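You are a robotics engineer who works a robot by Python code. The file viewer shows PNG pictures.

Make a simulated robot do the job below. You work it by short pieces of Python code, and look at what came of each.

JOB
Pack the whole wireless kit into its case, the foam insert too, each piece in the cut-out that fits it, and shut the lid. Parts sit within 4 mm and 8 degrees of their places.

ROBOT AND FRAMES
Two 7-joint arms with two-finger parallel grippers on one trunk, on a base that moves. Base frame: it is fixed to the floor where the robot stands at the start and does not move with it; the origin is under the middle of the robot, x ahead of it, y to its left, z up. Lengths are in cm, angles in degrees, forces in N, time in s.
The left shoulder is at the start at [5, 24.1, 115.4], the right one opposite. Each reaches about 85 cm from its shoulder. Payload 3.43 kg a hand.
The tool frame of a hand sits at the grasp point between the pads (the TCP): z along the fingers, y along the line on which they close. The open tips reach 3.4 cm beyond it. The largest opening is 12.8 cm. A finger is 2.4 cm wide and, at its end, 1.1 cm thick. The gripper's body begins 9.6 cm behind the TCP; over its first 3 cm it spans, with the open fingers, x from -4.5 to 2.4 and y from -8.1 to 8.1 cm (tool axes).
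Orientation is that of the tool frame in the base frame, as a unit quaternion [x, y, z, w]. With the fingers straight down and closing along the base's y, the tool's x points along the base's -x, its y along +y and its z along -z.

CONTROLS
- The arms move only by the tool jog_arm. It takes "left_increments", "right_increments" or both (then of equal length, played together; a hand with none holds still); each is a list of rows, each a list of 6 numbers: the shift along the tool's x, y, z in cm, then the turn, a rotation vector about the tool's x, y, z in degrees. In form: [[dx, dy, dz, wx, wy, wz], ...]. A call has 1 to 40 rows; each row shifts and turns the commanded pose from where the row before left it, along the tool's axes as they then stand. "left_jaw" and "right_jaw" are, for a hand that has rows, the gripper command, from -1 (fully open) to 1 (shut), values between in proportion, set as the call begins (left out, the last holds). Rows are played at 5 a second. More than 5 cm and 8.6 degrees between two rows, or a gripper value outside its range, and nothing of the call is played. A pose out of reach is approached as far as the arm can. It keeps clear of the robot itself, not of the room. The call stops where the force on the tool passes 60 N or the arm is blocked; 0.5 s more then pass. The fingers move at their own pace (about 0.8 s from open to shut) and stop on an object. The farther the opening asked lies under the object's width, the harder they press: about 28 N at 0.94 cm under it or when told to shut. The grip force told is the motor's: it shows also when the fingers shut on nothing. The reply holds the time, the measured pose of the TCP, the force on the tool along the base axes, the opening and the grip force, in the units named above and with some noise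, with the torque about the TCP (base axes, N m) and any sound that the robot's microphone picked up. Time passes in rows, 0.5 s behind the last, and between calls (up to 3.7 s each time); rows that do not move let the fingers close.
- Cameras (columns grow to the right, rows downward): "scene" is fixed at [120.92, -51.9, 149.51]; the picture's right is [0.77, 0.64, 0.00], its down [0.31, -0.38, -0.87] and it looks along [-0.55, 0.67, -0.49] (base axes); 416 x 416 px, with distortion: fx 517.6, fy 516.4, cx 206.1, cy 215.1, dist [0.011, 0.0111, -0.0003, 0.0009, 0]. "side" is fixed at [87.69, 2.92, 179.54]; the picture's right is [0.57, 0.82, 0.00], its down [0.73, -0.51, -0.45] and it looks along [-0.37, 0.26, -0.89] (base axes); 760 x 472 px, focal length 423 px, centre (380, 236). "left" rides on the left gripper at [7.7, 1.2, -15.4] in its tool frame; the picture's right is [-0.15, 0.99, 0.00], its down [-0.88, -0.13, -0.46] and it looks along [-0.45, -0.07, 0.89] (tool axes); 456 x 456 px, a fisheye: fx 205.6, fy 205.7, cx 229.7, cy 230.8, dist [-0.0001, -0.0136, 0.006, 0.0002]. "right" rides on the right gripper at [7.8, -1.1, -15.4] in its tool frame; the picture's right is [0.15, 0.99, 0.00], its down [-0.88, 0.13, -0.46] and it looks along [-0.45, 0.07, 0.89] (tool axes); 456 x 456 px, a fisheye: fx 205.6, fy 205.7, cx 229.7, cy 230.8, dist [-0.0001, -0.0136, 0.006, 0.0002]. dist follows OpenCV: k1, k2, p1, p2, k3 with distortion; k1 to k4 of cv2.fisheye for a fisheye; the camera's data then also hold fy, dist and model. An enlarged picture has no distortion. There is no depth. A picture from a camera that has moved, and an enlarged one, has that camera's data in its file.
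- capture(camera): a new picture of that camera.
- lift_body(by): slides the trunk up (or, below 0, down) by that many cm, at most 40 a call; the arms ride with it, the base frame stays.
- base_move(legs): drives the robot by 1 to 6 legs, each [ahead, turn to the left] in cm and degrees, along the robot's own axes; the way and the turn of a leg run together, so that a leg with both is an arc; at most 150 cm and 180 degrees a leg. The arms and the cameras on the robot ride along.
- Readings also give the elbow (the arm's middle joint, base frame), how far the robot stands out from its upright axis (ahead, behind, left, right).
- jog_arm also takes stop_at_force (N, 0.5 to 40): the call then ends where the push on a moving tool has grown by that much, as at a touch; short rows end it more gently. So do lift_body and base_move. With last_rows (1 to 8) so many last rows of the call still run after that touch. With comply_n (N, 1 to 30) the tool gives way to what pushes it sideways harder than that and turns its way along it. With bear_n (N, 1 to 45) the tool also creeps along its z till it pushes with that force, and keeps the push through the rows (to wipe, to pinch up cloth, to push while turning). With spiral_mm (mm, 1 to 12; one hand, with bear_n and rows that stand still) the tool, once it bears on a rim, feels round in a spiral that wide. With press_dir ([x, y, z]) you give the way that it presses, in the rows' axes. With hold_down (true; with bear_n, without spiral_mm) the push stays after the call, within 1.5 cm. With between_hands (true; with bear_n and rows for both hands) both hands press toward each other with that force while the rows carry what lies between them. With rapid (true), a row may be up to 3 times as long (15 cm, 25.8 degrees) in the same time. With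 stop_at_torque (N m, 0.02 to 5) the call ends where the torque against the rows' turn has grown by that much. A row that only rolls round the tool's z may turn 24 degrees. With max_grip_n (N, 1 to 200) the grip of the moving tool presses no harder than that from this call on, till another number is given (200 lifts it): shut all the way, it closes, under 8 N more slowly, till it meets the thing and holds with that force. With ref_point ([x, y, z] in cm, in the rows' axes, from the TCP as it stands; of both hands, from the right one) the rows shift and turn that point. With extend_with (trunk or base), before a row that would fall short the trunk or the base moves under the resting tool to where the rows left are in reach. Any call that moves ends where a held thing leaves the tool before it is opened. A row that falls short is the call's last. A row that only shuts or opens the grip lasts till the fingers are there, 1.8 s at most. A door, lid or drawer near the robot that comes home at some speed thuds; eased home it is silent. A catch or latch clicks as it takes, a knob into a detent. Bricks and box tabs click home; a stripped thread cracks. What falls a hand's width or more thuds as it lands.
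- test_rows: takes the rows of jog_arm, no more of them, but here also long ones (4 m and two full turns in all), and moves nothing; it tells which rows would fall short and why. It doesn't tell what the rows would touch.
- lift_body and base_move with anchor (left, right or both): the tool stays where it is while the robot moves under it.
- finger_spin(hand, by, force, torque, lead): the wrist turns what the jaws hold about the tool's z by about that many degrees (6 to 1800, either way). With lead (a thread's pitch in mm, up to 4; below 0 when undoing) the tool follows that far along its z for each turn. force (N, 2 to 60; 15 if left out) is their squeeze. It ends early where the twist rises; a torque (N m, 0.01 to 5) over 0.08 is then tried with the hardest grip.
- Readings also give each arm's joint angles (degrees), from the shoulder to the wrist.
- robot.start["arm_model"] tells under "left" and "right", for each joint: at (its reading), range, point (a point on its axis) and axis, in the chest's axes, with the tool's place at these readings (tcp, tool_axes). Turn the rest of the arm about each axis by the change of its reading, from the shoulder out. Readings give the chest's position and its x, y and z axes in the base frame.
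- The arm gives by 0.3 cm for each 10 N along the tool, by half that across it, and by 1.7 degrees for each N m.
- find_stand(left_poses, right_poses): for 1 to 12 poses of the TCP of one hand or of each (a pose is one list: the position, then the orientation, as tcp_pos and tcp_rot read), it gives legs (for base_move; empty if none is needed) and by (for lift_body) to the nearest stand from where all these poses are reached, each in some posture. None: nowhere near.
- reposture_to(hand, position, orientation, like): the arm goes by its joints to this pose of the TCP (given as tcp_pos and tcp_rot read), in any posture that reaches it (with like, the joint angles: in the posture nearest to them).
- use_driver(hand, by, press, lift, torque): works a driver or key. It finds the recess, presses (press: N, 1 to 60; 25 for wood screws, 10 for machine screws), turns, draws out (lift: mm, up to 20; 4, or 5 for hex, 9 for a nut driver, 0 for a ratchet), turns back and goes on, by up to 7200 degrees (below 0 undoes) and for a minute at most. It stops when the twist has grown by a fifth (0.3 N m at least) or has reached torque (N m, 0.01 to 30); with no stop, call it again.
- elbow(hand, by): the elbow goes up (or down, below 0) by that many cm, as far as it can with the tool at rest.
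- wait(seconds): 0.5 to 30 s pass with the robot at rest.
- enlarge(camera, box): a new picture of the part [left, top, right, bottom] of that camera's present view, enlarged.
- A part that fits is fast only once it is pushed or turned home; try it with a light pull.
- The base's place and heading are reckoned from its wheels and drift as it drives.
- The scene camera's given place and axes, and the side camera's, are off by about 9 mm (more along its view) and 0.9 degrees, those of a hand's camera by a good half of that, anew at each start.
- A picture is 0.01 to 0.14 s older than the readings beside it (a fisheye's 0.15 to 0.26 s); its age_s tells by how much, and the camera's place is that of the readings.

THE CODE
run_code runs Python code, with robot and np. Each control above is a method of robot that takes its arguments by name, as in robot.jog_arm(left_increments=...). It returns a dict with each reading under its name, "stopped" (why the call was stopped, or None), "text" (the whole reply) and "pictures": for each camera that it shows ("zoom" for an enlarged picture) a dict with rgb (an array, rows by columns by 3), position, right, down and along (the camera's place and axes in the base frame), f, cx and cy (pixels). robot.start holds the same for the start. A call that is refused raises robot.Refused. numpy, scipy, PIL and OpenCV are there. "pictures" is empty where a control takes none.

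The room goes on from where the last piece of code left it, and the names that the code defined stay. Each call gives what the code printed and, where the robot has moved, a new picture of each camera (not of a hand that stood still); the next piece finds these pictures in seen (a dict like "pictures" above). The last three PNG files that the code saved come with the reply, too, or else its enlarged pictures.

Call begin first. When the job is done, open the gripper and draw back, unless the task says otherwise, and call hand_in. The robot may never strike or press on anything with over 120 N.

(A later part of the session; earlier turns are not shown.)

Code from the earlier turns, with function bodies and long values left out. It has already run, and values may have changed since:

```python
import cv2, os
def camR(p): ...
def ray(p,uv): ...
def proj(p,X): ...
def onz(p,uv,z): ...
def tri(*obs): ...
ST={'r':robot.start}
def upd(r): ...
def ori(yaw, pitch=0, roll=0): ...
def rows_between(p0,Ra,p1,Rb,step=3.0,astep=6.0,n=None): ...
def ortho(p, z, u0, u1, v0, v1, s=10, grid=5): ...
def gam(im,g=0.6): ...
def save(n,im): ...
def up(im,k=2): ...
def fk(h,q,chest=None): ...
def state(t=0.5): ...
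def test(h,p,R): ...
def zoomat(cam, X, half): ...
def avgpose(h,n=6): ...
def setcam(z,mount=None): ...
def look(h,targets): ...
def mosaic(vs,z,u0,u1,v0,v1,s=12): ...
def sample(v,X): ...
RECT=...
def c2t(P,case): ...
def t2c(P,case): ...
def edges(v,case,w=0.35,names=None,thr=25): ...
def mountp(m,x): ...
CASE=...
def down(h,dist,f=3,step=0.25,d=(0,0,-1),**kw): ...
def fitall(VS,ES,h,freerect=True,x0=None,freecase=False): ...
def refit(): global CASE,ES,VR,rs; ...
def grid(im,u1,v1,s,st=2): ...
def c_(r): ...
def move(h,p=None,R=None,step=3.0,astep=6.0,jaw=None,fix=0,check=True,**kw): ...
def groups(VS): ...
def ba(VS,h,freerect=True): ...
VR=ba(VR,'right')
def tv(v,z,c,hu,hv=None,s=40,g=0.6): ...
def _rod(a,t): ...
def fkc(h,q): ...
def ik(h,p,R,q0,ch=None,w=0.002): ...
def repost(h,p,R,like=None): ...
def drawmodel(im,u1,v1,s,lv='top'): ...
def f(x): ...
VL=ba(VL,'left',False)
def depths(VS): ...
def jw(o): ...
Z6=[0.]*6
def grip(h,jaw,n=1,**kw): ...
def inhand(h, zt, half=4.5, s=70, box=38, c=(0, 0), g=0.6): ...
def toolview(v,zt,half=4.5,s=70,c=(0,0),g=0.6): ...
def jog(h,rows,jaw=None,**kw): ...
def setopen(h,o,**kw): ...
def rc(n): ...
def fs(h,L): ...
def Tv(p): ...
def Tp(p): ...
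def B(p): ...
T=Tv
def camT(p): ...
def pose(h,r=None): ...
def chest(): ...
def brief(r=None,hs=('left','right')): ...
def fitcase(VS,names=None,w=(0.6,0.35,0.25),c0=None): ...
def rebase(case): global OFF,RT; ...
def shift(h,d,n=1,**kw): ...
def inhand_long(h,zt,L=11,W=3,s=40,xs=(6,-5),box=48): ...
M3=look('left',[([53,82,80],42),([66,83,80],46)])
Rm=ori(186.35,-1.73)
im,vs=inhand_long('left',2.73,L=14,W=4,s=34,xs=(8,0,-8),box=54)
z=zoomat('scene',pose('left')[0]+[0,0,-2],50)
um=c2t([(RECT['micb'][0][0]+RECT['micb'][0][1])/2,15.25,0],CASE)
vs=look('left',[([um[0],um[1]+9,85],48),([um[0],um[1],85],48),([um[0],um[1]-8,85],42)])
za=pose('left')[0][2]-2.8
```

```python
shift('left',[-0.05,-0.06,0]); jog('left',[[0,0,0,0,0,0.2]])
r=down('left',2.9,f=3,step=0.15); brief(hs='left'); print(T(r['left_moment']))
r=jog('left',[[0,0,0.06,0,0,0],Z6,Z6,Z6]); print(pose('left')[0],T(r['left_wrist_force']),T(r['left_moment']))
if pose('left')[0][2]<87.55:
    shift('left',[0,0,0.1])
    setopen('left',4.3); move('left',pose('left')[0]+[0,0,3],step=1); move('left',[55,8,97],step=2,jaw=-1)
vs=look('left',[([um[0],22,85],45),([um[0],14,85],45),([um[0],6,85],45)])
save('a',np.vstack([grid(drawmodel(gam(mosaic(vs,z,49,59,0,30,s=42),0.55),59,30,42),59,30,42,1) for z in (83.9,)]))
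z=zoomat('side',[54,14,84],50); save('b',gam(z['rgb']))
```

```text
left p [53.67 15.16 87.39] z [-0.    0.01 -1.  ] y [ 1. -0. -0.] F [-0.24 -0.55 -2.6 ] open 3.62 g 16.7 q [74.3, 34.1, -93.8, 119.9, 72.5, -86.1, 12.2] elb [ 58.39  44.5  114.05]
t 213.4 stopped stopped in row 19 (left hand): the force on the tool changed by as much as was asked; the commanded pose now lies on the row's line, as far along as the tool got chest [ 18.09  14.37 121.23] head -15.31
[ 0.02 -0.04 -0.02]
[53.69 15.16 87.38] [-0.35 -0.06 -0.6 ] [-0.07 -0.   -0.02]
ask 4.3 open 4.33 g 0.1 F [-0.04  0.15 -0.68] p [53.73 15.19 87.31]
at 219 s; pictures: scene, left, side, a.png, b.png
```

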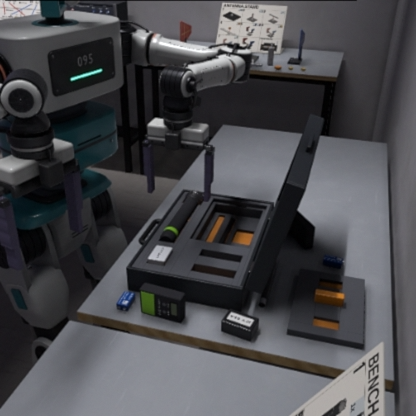

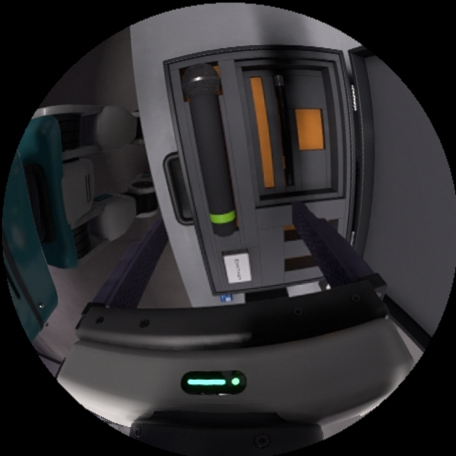

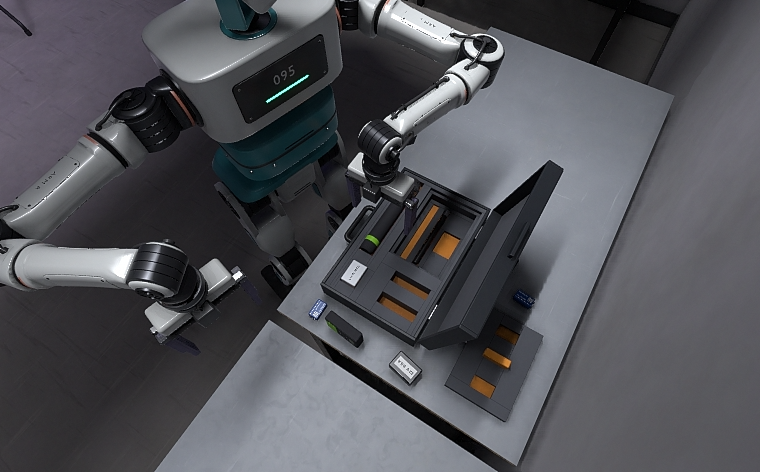

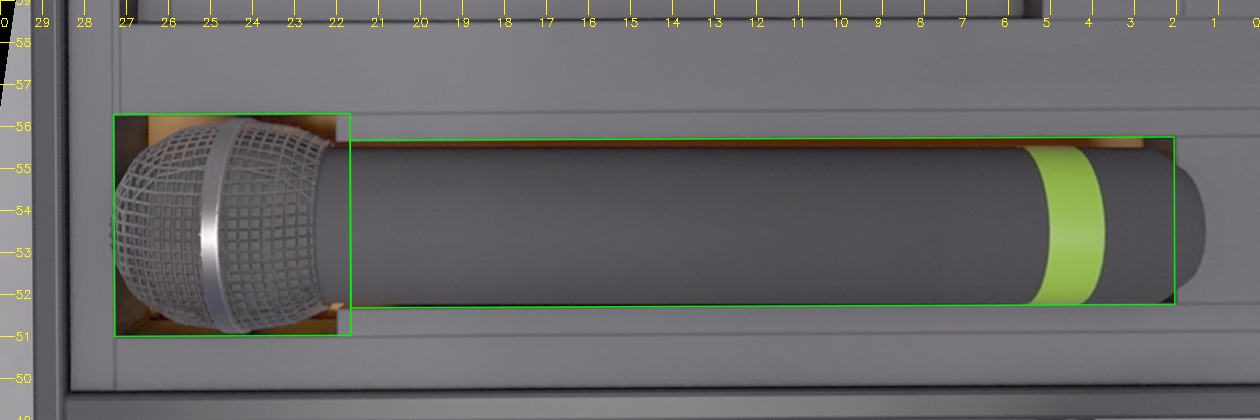

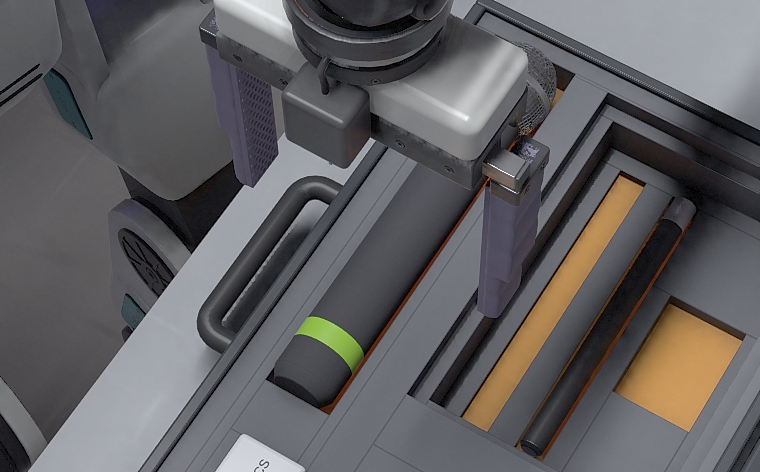

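```python
move('left',[58,30,100],ori(-45)); move('left',[54,44,102],ori(0))
r=upd(robot.base_move(legs=[[0,18]])); brief()
move('right',[62,-4,100],ori(0))
EMPTY=['bp1','bp2','B','ant1']
vs=look('right',[([67,-3,84],50),([65,16,80],45)]); case=fitcase(vs,EMPTY)
move('right',[62,-15,96],ori(-5))
vs2=look('right',[([67,-3,84],45)]); case2=fitcase(vs2,EMPTY)
rebase(case)
v=look('right',[([59.6,-16.2,84.2],50)])[0]; save('a',tv(v,84.25,(59.6,-16.2),6,s=60))
```

```text
left p [ 43.01  53.81 101.98] z [-0. -0. -1.] y [-0.31  0.95 -0.  ] F [-0.08 -0.18 -0.3 ] open 12.8 g 0.0 q [85.6, 99.0, -75.6, 136.4, 98.0, -96.2, 53.1] elb [ 17.7  69.2 122. ]
right p [ 57.14 -19.92 104.16] z [-0. -0. -1.] y [-0.06  1.   -0.  ] F [0.12 0.28 0.5 ] open 12.81 g 0.1 q [95.0, 77.2, -82.9, 117.5, -83.4, 100.4, -139.7] elb [ 34.55 -38.67 121.96]
t 224.4 stopped None chest [ 18.09  14.37 121.2 ] head 2.69
case delta [-0.04  0.08  0.01] n 124 100 mad 0.01
case delta [ 0.1  -0.01  0.03] n 15 65 mad 0.012
at 229 s; pictures: scene, right, left, side, a.png
```

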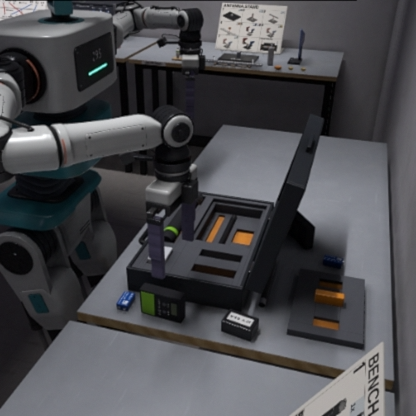

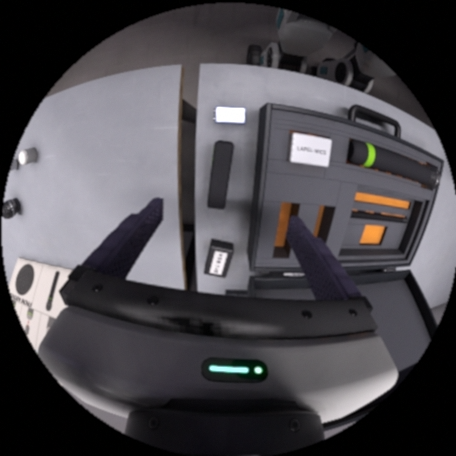

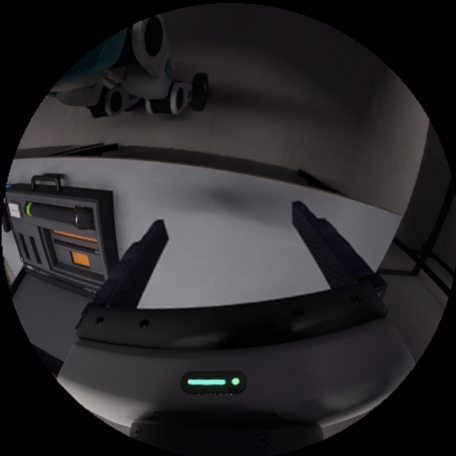

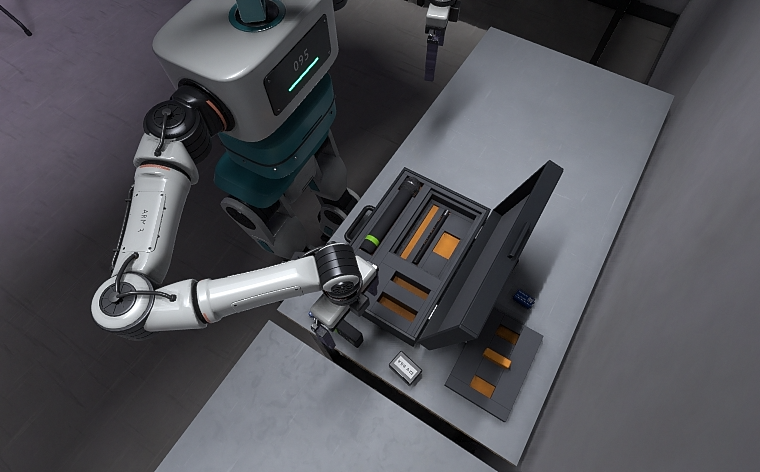

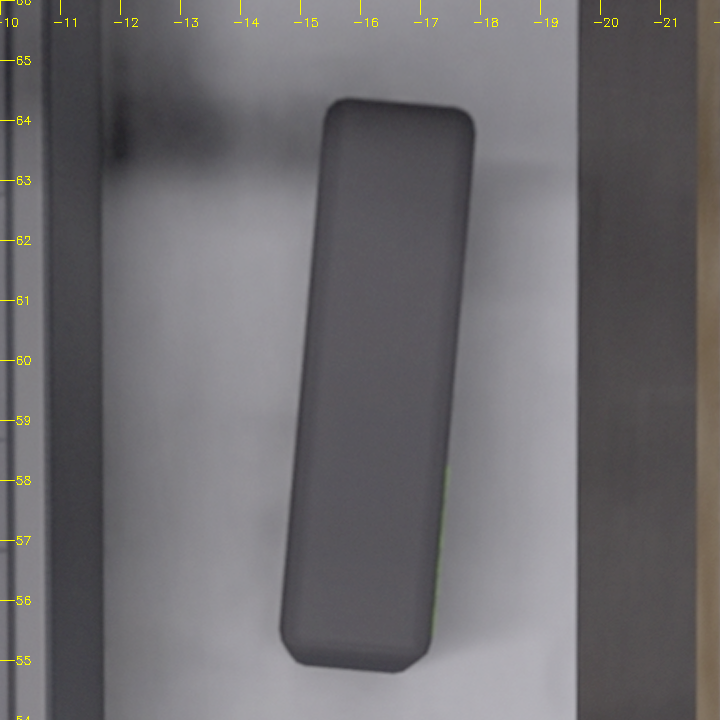

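```python
Rb=ori(-4.9)
move('right',[59.67,-16.3,90],Rb,jaw=jw(5)); move('right',[59.67,-16.3,85.5],Rb,step=1.2,fix=1); brief(hs='right')
for o in (3.6,2.9,2.5,2.0): setopen('right',o)
move('right',pose('right')[0]+[0,0,2],step=0.6); move('right',[60,-16,94],step=2); brief(hs='right')
im,v=inhand('right',1.25,6,s=60,box=62); save('a',im)
c=rc('bp2'); print(c)
move('right',[c[0],c[1],94],ori(CASE[2]),step=2); move('right',[c[0],c[1],92.2],ori(CASE[2]),step=1,fix=1); brief(hs='right')
vs=look('right',[([c[0]-3,c[1]+2,84],50)]); 
zb=pose('right')[0][2]-7.5
save('b',np.hstack([grid(drawmodel(gam(mosaic(vs,z,60,72,-9,3,s=55),0.55),72,3,55),72,3,55,1) for z in (83.9,zb)]))
```

```text
right p [ 59.62 -16.4   85.38] z [-0. -0. -1.] y [ 0.09  1.   -0.  ] F [-0.18  0.08  0.9 ] open 4.99 g 0.1 q [73.9, 66.9, -94.3, 110.6, -103.0, 74.5, -126.2] elb [ 39.33 -36.6  117.63]
t 231.4 stopped None chest [ 18.09  14.33 121.52] head 2.78
ask 3.6 open 3.57 g 0.1 F [0.2  0.09 0.  ] p [ 59.62 -16.4   85.39]
ask 2.9 open 2.88 g 0.0 F [-0.22  0.16  0.  ] p [ 59.62 -16.4   85.39]
ask 2.5 open 2.58 g 3.2 F [0.26 0.03 0.1 ] p [ 59.62 -16.39  85.39]
ask 2.0 open 2.52 g 15.7 F [-0.07  0.13 -0.09] p [ 59.62 -16.39  85.39]
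right p [ 60.04 -15.89  94.05] z [ 0. -0. -1.] y [ 0.09  1.   -0.  ] F [-0.32  0.03 -0.9 ] open 2.52 g 15.7 q [81.9, 68.7, -87.8, 114.5, -95.0, 86.3, -126.0] elb [ 38.97 -37.1  119.56]
t 238.3 stopped None chest [ 18.09  14.34 121.52] head 2.78
[67.54 -5.73]
right p [67.56 -5.89 92.26] z [ 0.    0.01 -1.  ] y [-0.    1.    0.01] F [ 0.6   0.39 -0.6 ] open 2.52 g 15.0 q [84.1, 45.3, -91.5, 96.3, -94.7, 84.3, -126.0] elb [ 48.4  -29.   118.65]
t 242.1 stopped None chest [ 18.15  14.28 121.21] head 2.78
at 243 s; pictures: scene, right, side, a.png, b.png
```

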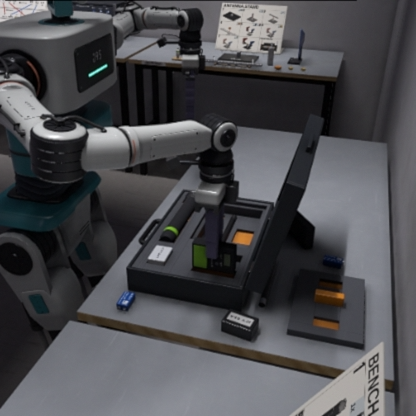

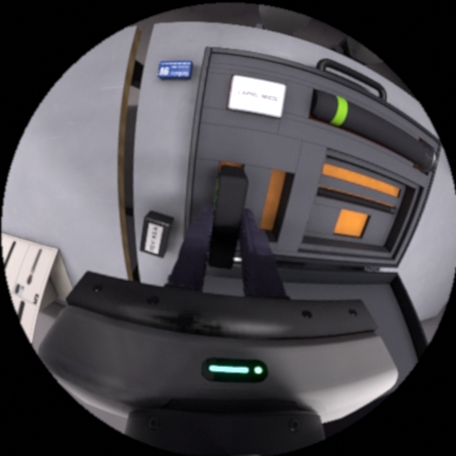

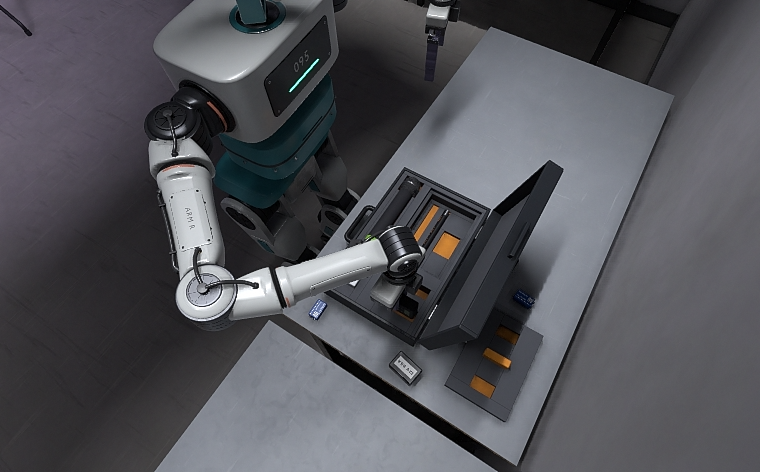

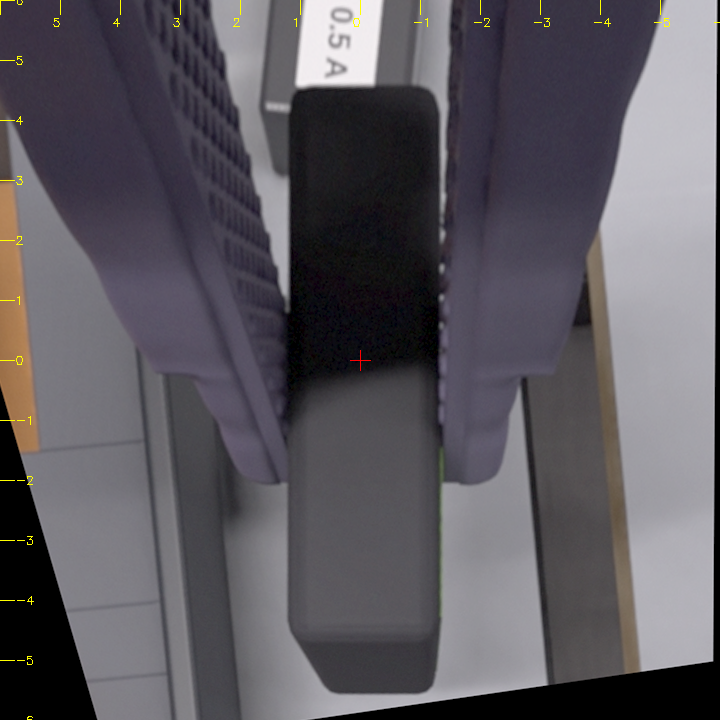

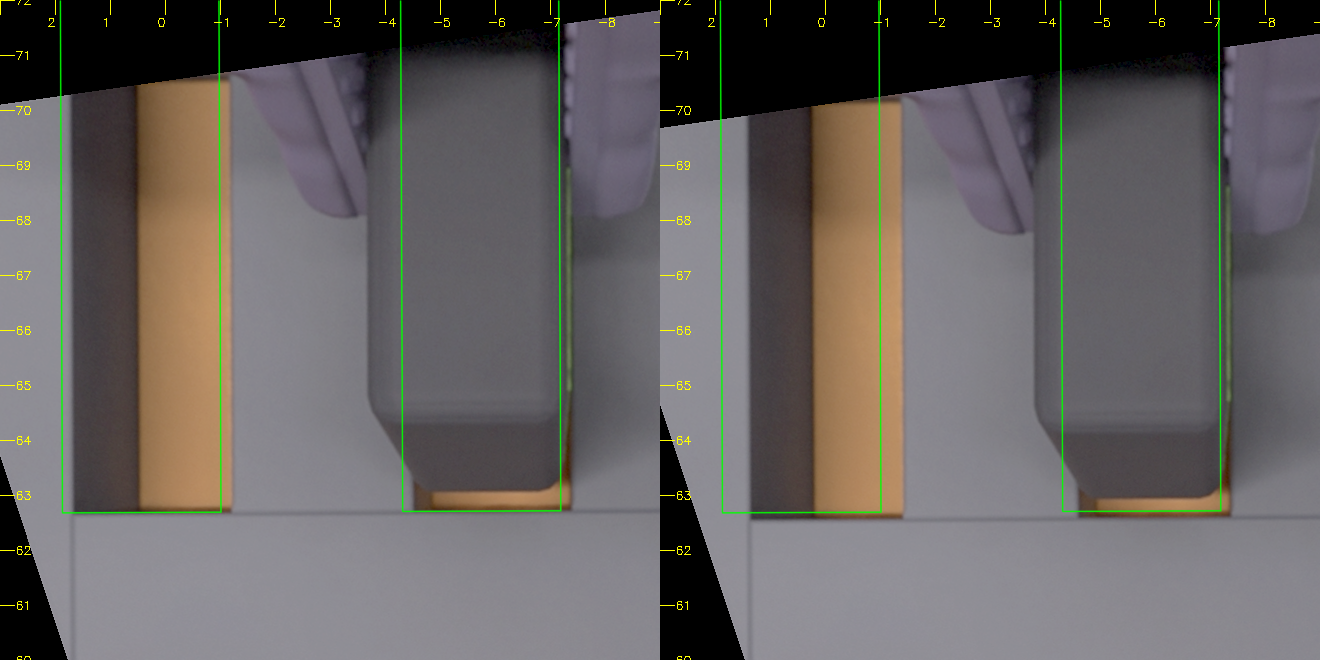

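```python
shift('right',[-0.04,-0.06,0])
r=down('right',5.2,f=3,step=0.18); brief(hs='right'); print(T(r['right_moment']))
r=jog('right',[[0,0,0.06,0,0,0],Z6,Z6,Z6]); print(pose('right')[0],T(r['right_wrist_force']),T(r['right_moment']))
if pose('right')[0][2]<88.1:
    shift('right',[0,0,0.08])
    setopen('right',3.4); move('right',pose('right')[0]+[0,0,3],step=1); move('right',[68,-5,97],step=2,jaw=jw(9))
v=look('right',[([c[0],c[1],85],45)])[0]
save('a',np.hstack([grid(drawmodel(gam(mosaic([v],z,61,74,-10,3,s=50),0.55),74,3,50),74,3,50,1) for z in (83.9,86.55)]))
```

```text
right p [67.61 -5.96 87.47] z [ 0.    0.01 -1.  ] y [-0.    1.    0.01] F [-0.63  0.05 -0.9 ] open 2.52 g 15.8 q [79.4, 44.3, -93.3, 94.0, -98.3, 79.5, -126.7] elb [ 48.16 -28.92 116.6 ]
t 249.1 stopped stopped in row 28 (right hand): the force on the tool changed by as much as was asked; the commanded pose now lies on the row's line, as far along as the tool got chest [ 18.13  14.28 121.21] head 2.78
[-0.03  0.06  0.01]
[67.48 -5.97 87.56] [-0.24  0.21 -0.2 ] [-0.   -0.01  0.  ]
ask 3.4 open 3.43 g 0.0 F [0.   0.11 0.21] p [67.47 -5.95 87.55]
at 254 s; pictures: scene, right, side, a.png
```

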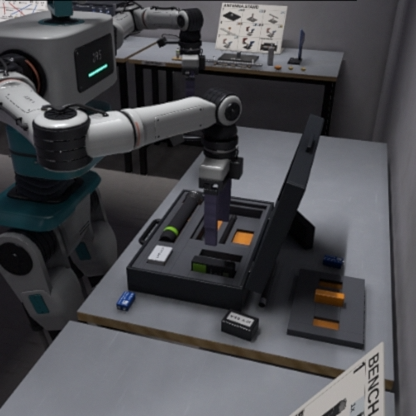

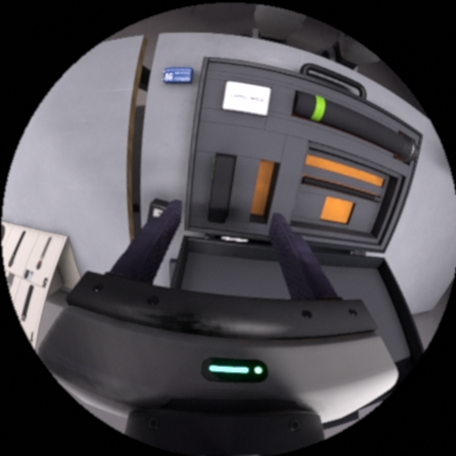

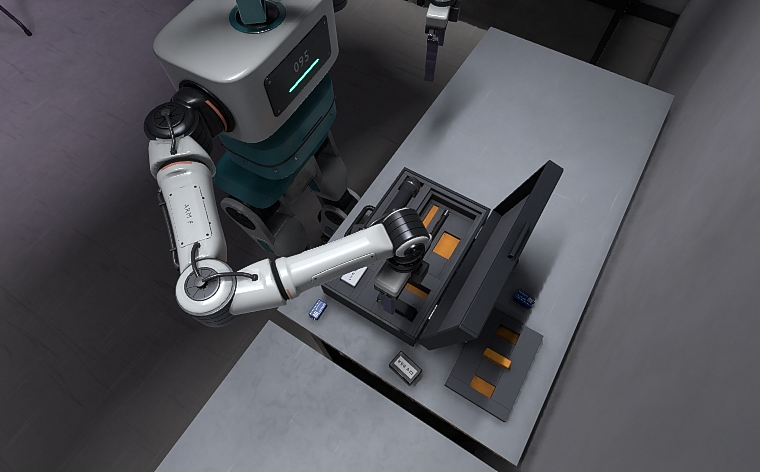

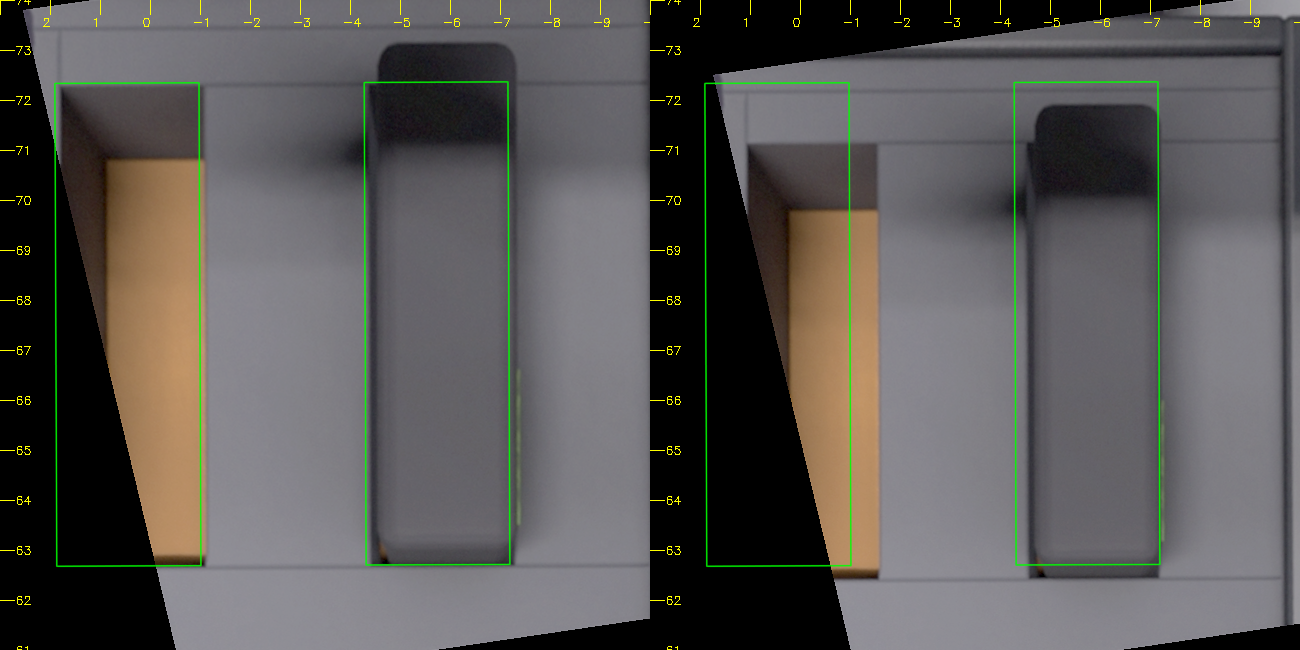

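```python
move('right',[62,-4,106],ori(0,15),jaw=-1); move('right',[66,6,120],ori(0,25)); brief(hs='right')
H1=look('right',[([83,9.5,109],55),([83,-8,109],45),([75.5,-2,84],30)])
move('right',[62,-18,112],ori(10,25)); 
t=test('right',[68,-26,106],ori(20,25,25))['text']; print(t)
if 'every' in t: move('right',[68,-26,106],ori(20,25,25))
brief(hs='right')
H2=look('right',[([83,9.5,109],30),([83,-8,109],45),([75.5,-6,84],35)])
save('a',np.vstack([np.hstack([gam(v['rgb'],0.5) for v in H]) for H in (H1,H2)]))
zs=zoomat('side',[84,9,108],45); save('b',gam(zs['rgb'],0.5))
zc=zoomat('scene',[84,9,108],40); save('c',up(gam(zc['rgb'],0.5)))
```

```text
right p [ 65.88   6.16 119.89] z [ 0.41 -0.   -0.91] y [-0.  1. -0.] F [-0.58 -0.08  0.8 ] open 12.76 g 0.1 q [113.1, 29.7, -79.4, 103.6, -89.1, 101.2, -103.6] elb [ 50.54 -21.72 132.85]
t 257.1 stopped None chest [ 18.09  14.27 121.28] head 2.78
right hand would fall short: row 3, 4 (row 3: joint 7 at its end (1 is at the shoulder); short by 2.8 cm and 7.0 degrees; another posture of the arm reaches the last pose; with extend_with the robot looks for a place from which the rows are in reach)
right p [ 62.27 -18.09 112.23] z [ 0.42  0.08 -0.91] y [-0.18  0.98  0.  ] F [0.19 1.44 0.  ] open 12.76 g 0.0 q [99.8, 81.4, -74.7, 123.8, -89.2, 89.3, -144.7] elb [ 32.23 -39.59 123.13]
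t 259.8 stopped None chest [ 18.08  14.29 121.28] head 2.78
at 260 s; pictures: scene, right, side, a.png, b.png, c.png
```

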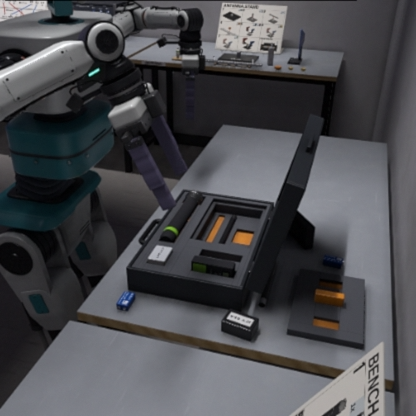

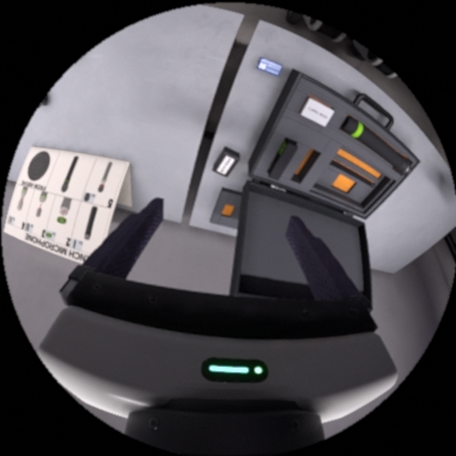

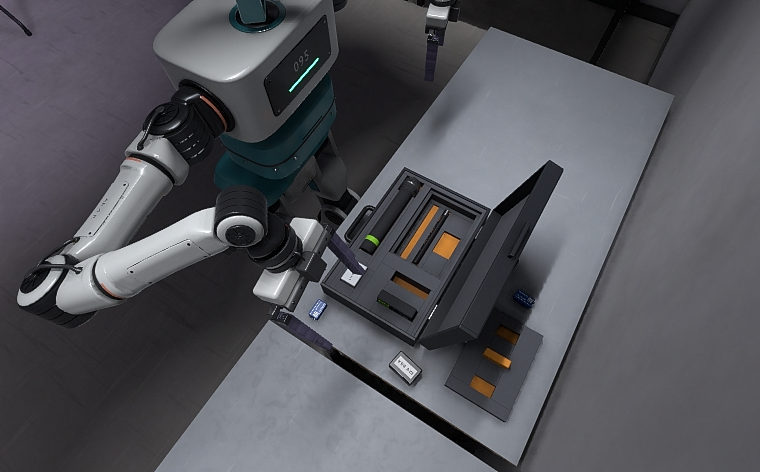

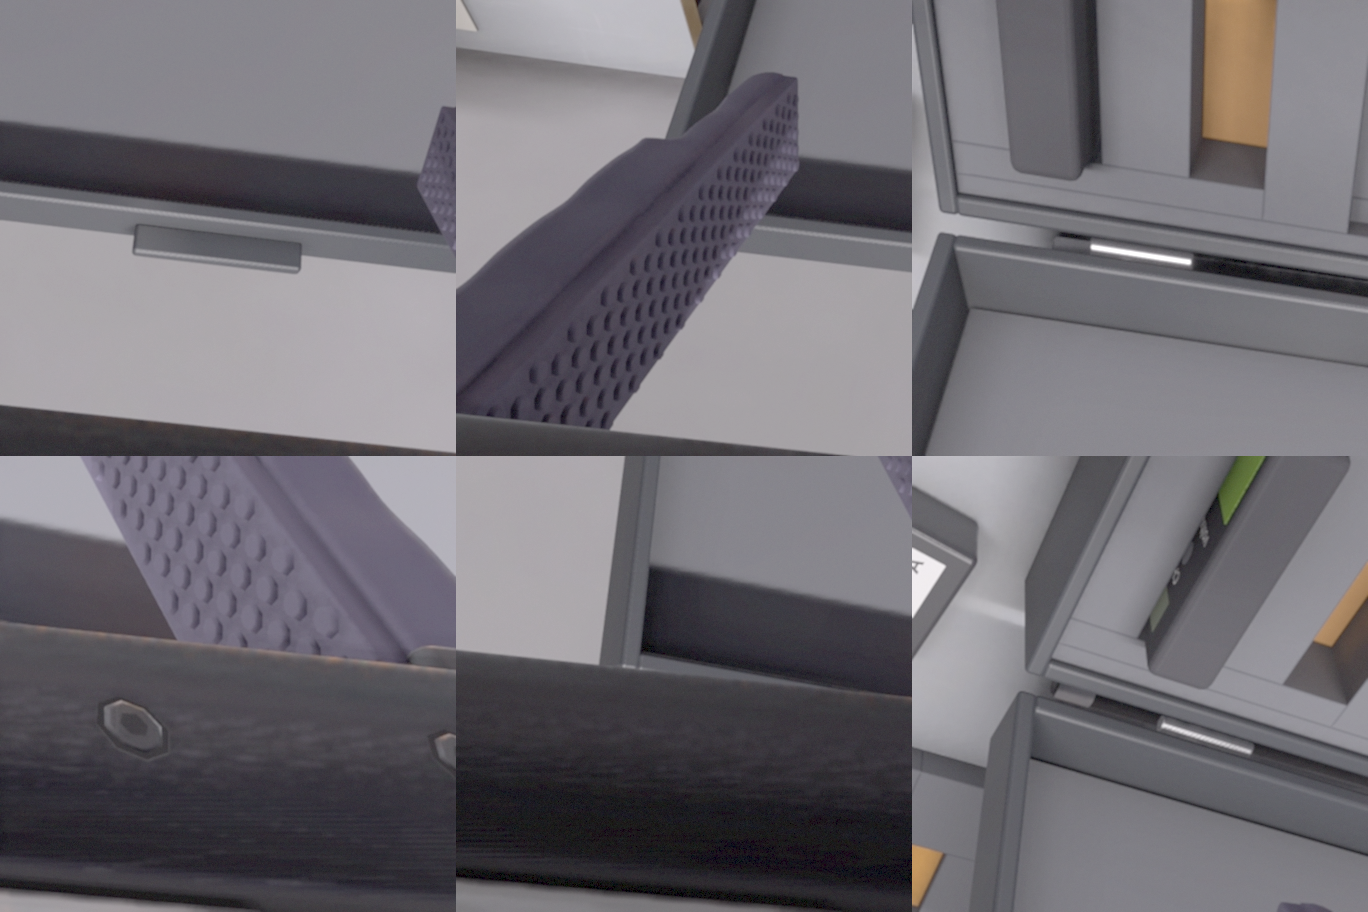

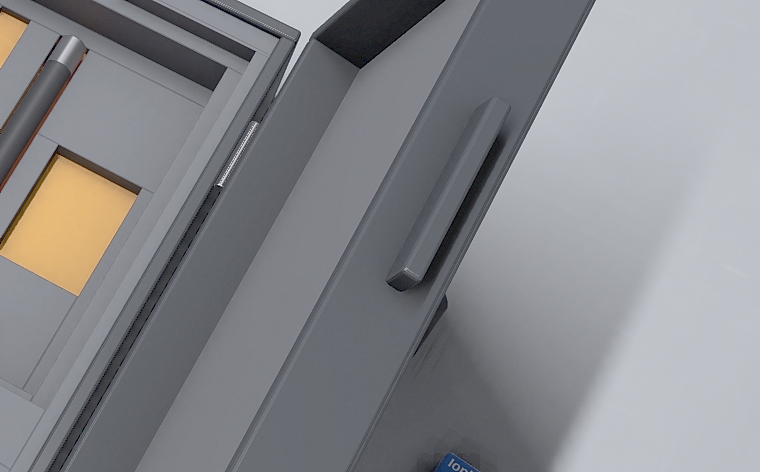

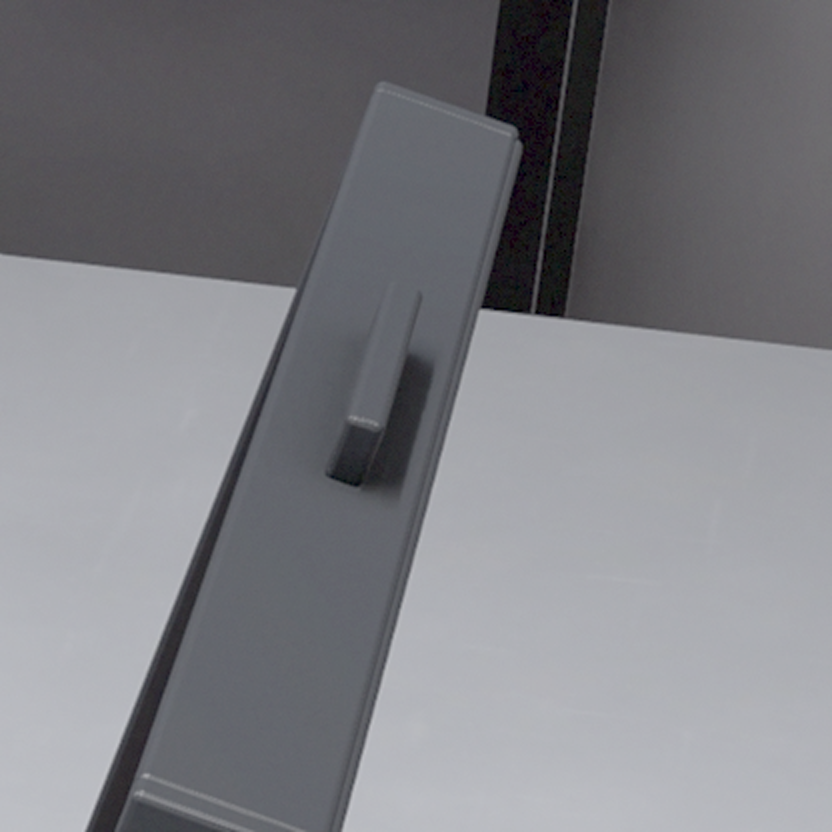

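```python
print('hinge',tri((H1[2],(1091-912,247)),(H2[2],(1161-912,722-456))),tri((H1[2],(1192-912,262)),(H2[2],(1252-912,749-456))))
print('lid low corner',tri((H1[2],(946-912,235)),(H2[2],(1026-912,693-456))),'case corner',tri((H1[2],(947-912,211)),(H2[2],(1036-912,671-456))))
move('right',[66,0,120],ori(0,25)); move('right',[79,-2,122],ori(10,20)); brief(hs='right')
H3=look('right',[([84,9.5,110],50)])
move('right',[80,9.4,120],ori(0,25)); brief(hs='right')
H4=look('right',[([84,9.5,110],62)])
save('a',np.hstack([up(gam(v['rgb'],0.5),1.5) for v in (H3[0],H4[0])]))
```

```text
hinge (array([75.39, -4.67, 84.52]), [0.08, 0.08]) (array([75.31, -0.66, 84.59]), [0.07, 0.07])
lid low corner (array([ 75.71, -10.31,  84.8 ]), [0.11, 0.11]) case corner (array([ 74.9 , -10.24,  84.45]), [0.08, 0.08])
right p [ 79.02  -2.02 122.1 ] z [ 0.34  0.06 -0.94] y [-0.17  0.99 -0.  ] F [-0.68 -0.58 -0.4 ] open 12.76 g 0.1 q [110.3, 29.0, -79.4, 68.8, -91.7, 98.7, -146.7] elb [ 51.02 -21.26 131.2 ]
t 263.7 stopped None chest [ 18.09  14.27 121.07] head 2.78
right p [ 79.99   9.4  119.92] z [ 0.42 -0.   -0.91] y [-0.  1. -0.] F [-0.14  0.17 -0.5 ] open 12.76 g 0.0 q [109.3, 13.8, -82.7, 65.7, -98.2, 94.1, -126.4] elb [ 53.07 -13.28 131.41]
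t 265.4 stopped None chest [ 18.08  14.26 121.07] head 2.78
at 266 s; pictures: scene, right, side, a.png
```

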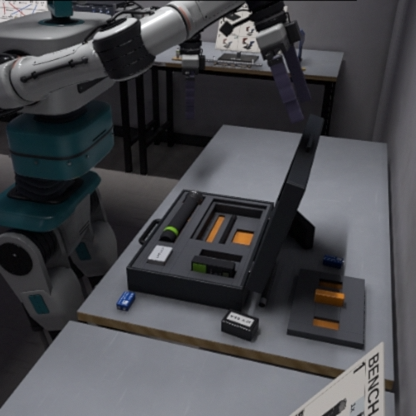

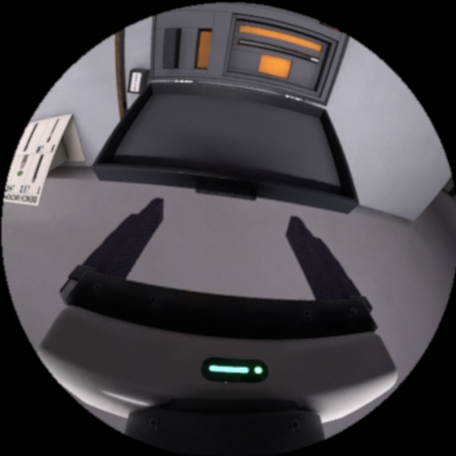

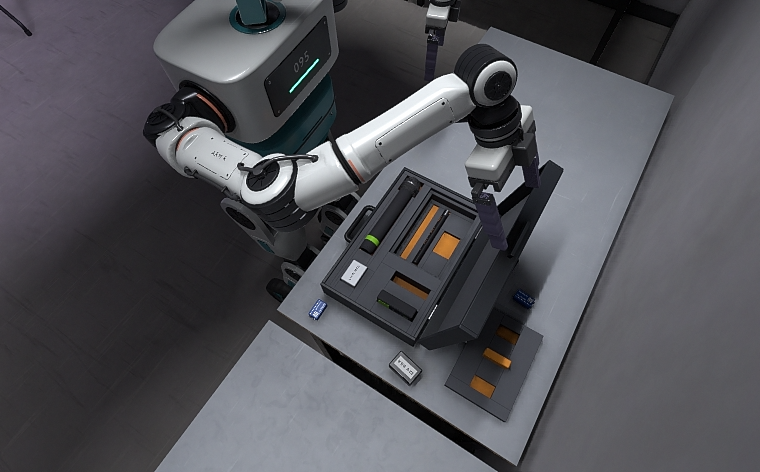

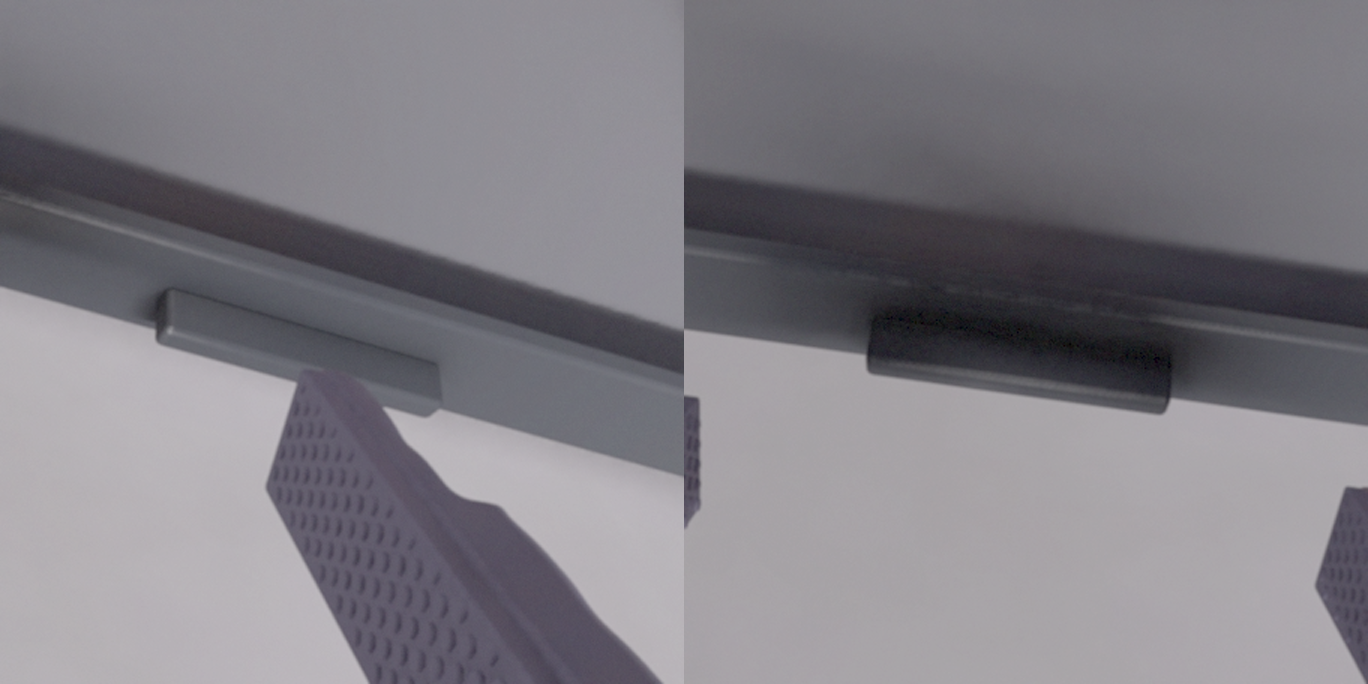

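```python
def s15(x,y,o=0): return ((x-o+0.5)/1.5-0.5,(y+0.5)/1.5-0.5)
print('root R',tri((H3[0],s15(169,289)),(H4[0],s15(874,318,684)),(H1[0],(136,226))))
print('root L',tri((H3[0],s15(439,364)),(H4[0],s15(1171,350,684)),(H1[0],(301,243))))
print('outer R',tri((H3[0],s15(170,331)),(H4[0],s15(870,358,684)),(H1[0],(135,247))))
print('outer L',tri((H3[0],s15(439,403)),(H4[0],s15(1167,393,684)),(H1[0],(300,266))))
print('outer back R',tri((H3[0],s15(160,343)),(H4[0],s15(869,371,684)),(H1[0],(134,254))))
# hinge from the earlier case views
ims=[]
for z in (84.2,84.6):
    ims.append(np.hstack([grid(gam(mosaic(VV,z,73,78,17,26,s=45),0.6),78,26,45,1) for VV in (VR[0:4],VR[4:8],VR[16:20])]))
for z in (84.2,84.6):
    ims.append(np.hstack([grid(gam(mosaic(VV,z,73,78,17,26,s=45),0.6),78,26,45,1) for VV in (VL[0:4],VL[4:8],VL[8:12])]))
save('a',np.vstack(ims))
```

```text
root R (array([ 83.33,   5.31, 109.49]), [0.02, 0.04, 0.03])
root L (array([ 83.12,  13.13, 109.45]), [0.11, 0.1, 0.01])
outer R (array([ 83.8 ,   5.41, 110.45]), [0.11, 0.09, 0.13])
outer L (array([ 83.65,  13.17, 110.45]), [0.09, 0.07, 0.06])
outer back R (array([ 84.25,   5.38, 110.5 ]), [0.06, 0.07, 0.08])
code12:18: RuntimeWarning: overflow encountered in square
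  m=cv2.distanceTransform(m.astype(np.uint8),cv2.DIST_L2,3)**2
code12:20: RuntimeWarning: invalid value encountered in divide
  return (acc/(w[...,None]+1e-6)).astype(np.uint8)
code12:20: RuntimeWarning: invalid value encountered in cast
  return (acc/(w[...,None]+1e-6)).astype(np.uint8)
code12:19: RuntimeWarning: invalid value encountered in multiply
  acc=acc+im*m[...,None];w=w+m
at 266 s; pictures: a.png
```

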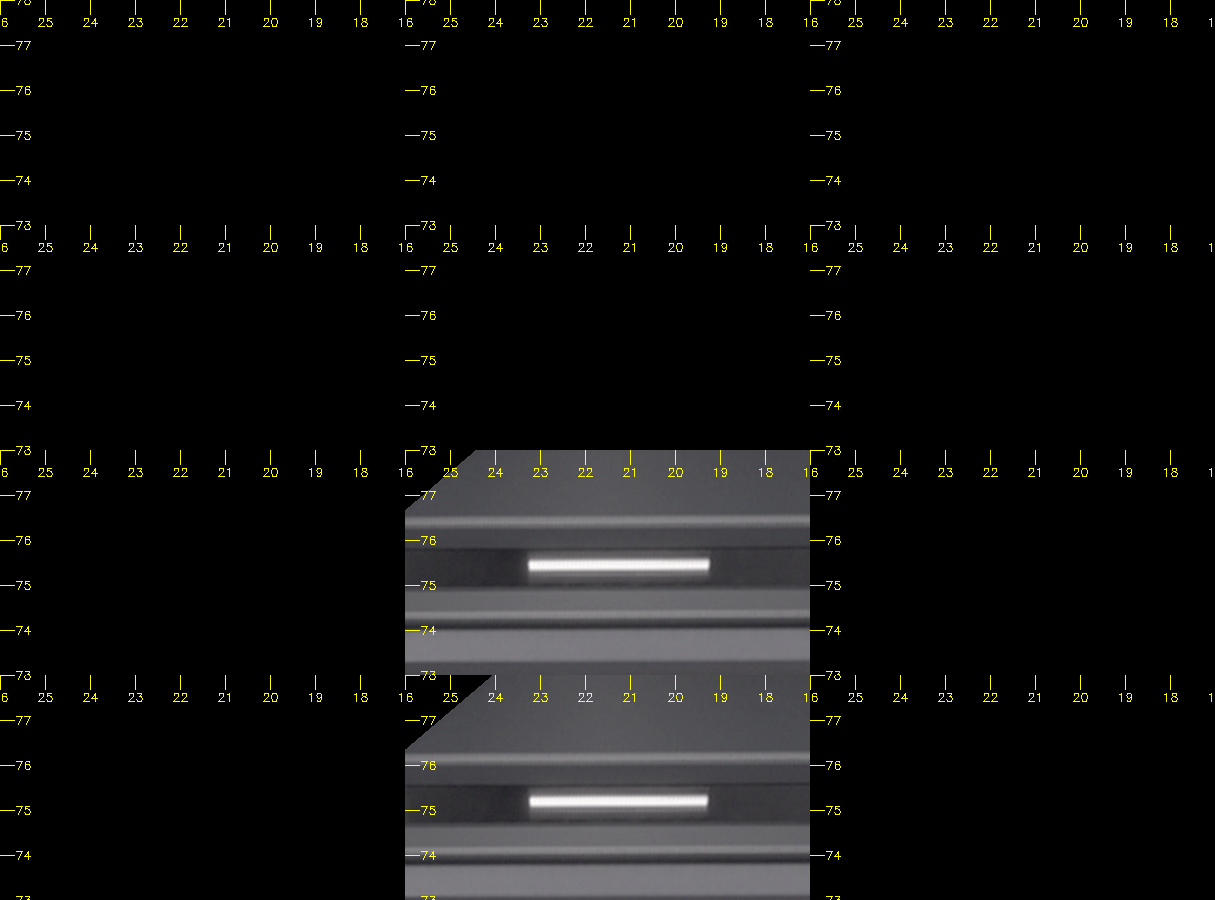

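```python
def mosaic(vs,z,u0,u1,v0,v1,s=12):
    acc=0;w=0
    for v in vs:
        im=ortho(v,z,u0,u1,v0,v1,s).astype(float)
        m=ortho(dict(v,rgb=np.full(v['rgb'].shape[:2],255,np.uint8)),z,u0,u1,v0,v1,s)>250
        m=np.minimum(cv2.distanceTransform(m.astype(np.uint8),cv2.DIST_L2,3),300).astype(float)**2
        acc=acc+im*m[...,None];w=w+m
    return (acc/(w[...,None]+1e-6)).astype(np.uint8)
move('right',[66,-8,118],ori(-30,10)); move('right',[58,-18,108],ori(-80))
r=upd(robot.base_move(legs=[[0,27]])); brief()
move('right',[64,4,102],ori(-90))
EMPTY=['bp1','B','ant1']
vs=look('right',[([67,0,84],40),([65,16,80],50)]); case=fitcase(vs,EMPTY); rebase(case)
HG=np.array([75.35,9.3,84.3])
def Rl(beta): return ori(-90+CASE[2],0,beta)
for b,p in [(-14,[84.6,9.3,113]),(-14,[85.6,9.3,117]),(20,[66,9.3,112.8]),(45,[55.5,9.3,106.8]),(60,[50.7,9.3,101])]:
    print(b,ik('right',p,Rl(b),ST['r']['right_joint angles']))
```

```text
left p [ 22.35  60.76 101.96] z [ 0. -0. -1.] y [-0.71  0.71 -0.  ] F [0.2  0.46 0.  ] open 12.8 g 0.0 q [84.9, 99.1, -74.6, 136.3, 98.2, -96.3, 52.9] elb [ -7.54  62.95 121.81]
right p [ 68.26   3.83 108.12] z [ 0. -0. -1.] y [ 0.8  0.6 -0. ] F [-0.68  0.19  0.3 ] open 12.76 g 0.0 q [115.1, 72.0, -98.6, 114.9, -76.6, 100.8, -53.4] elb [ 57.95 -23.76 125.71]
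t 272.0 stopped None chest [ 18.13  14.28 121.04] head 29.78
case delta [0.01 0.24 0.37] n 128 68 mad 0.008
-14 (array([ 109.52,   32.46, -104.57,   35.16,  -69.53,  113.  ,  -56.36]), 0.006114341690007753, array([ 64.28,  -4.37, 129.65]), array([ 90.3 ,   9.32, 135.9 ]))
-14 (array([ 116.85,   21.29, -145.  ,   19.53,  -36.01,  113.  ,  -68.6 ]), 0.5143076681305864, array([ 62.83,   0.35, 132.81]), array([ 90.71,   9.17, 139.8 ]))
20 (array([121.05,  62.17, -94.28, 127.81, -84.42, 101.  ,   3.1 ]), 0.00030945071603982505, array([ 59.7 , -20.2 , 129.28]), array([ 57.93,   9.27, 134.98]))
45 (array([114.41,  26.48, -98.77, 142.  , -93.02, 113.  ,  53.39]), 7.245687558067191, array([ 63.16,  -1.61, 132.59]), array([ 41.64,  18.02, 125.17]))
60 (array([ 106.63,  -21.  , -125.05,  142.  ,  -92.39,  113.  ,  106.49]), 5.762274571619443, array([ 52.05,  20.48, 128.05]), array([ 29.  ,  15.71, 109.36]))
at 274 s; pictures: scene, right, left, side, 489_zoom.png, 490_zoom.png
```

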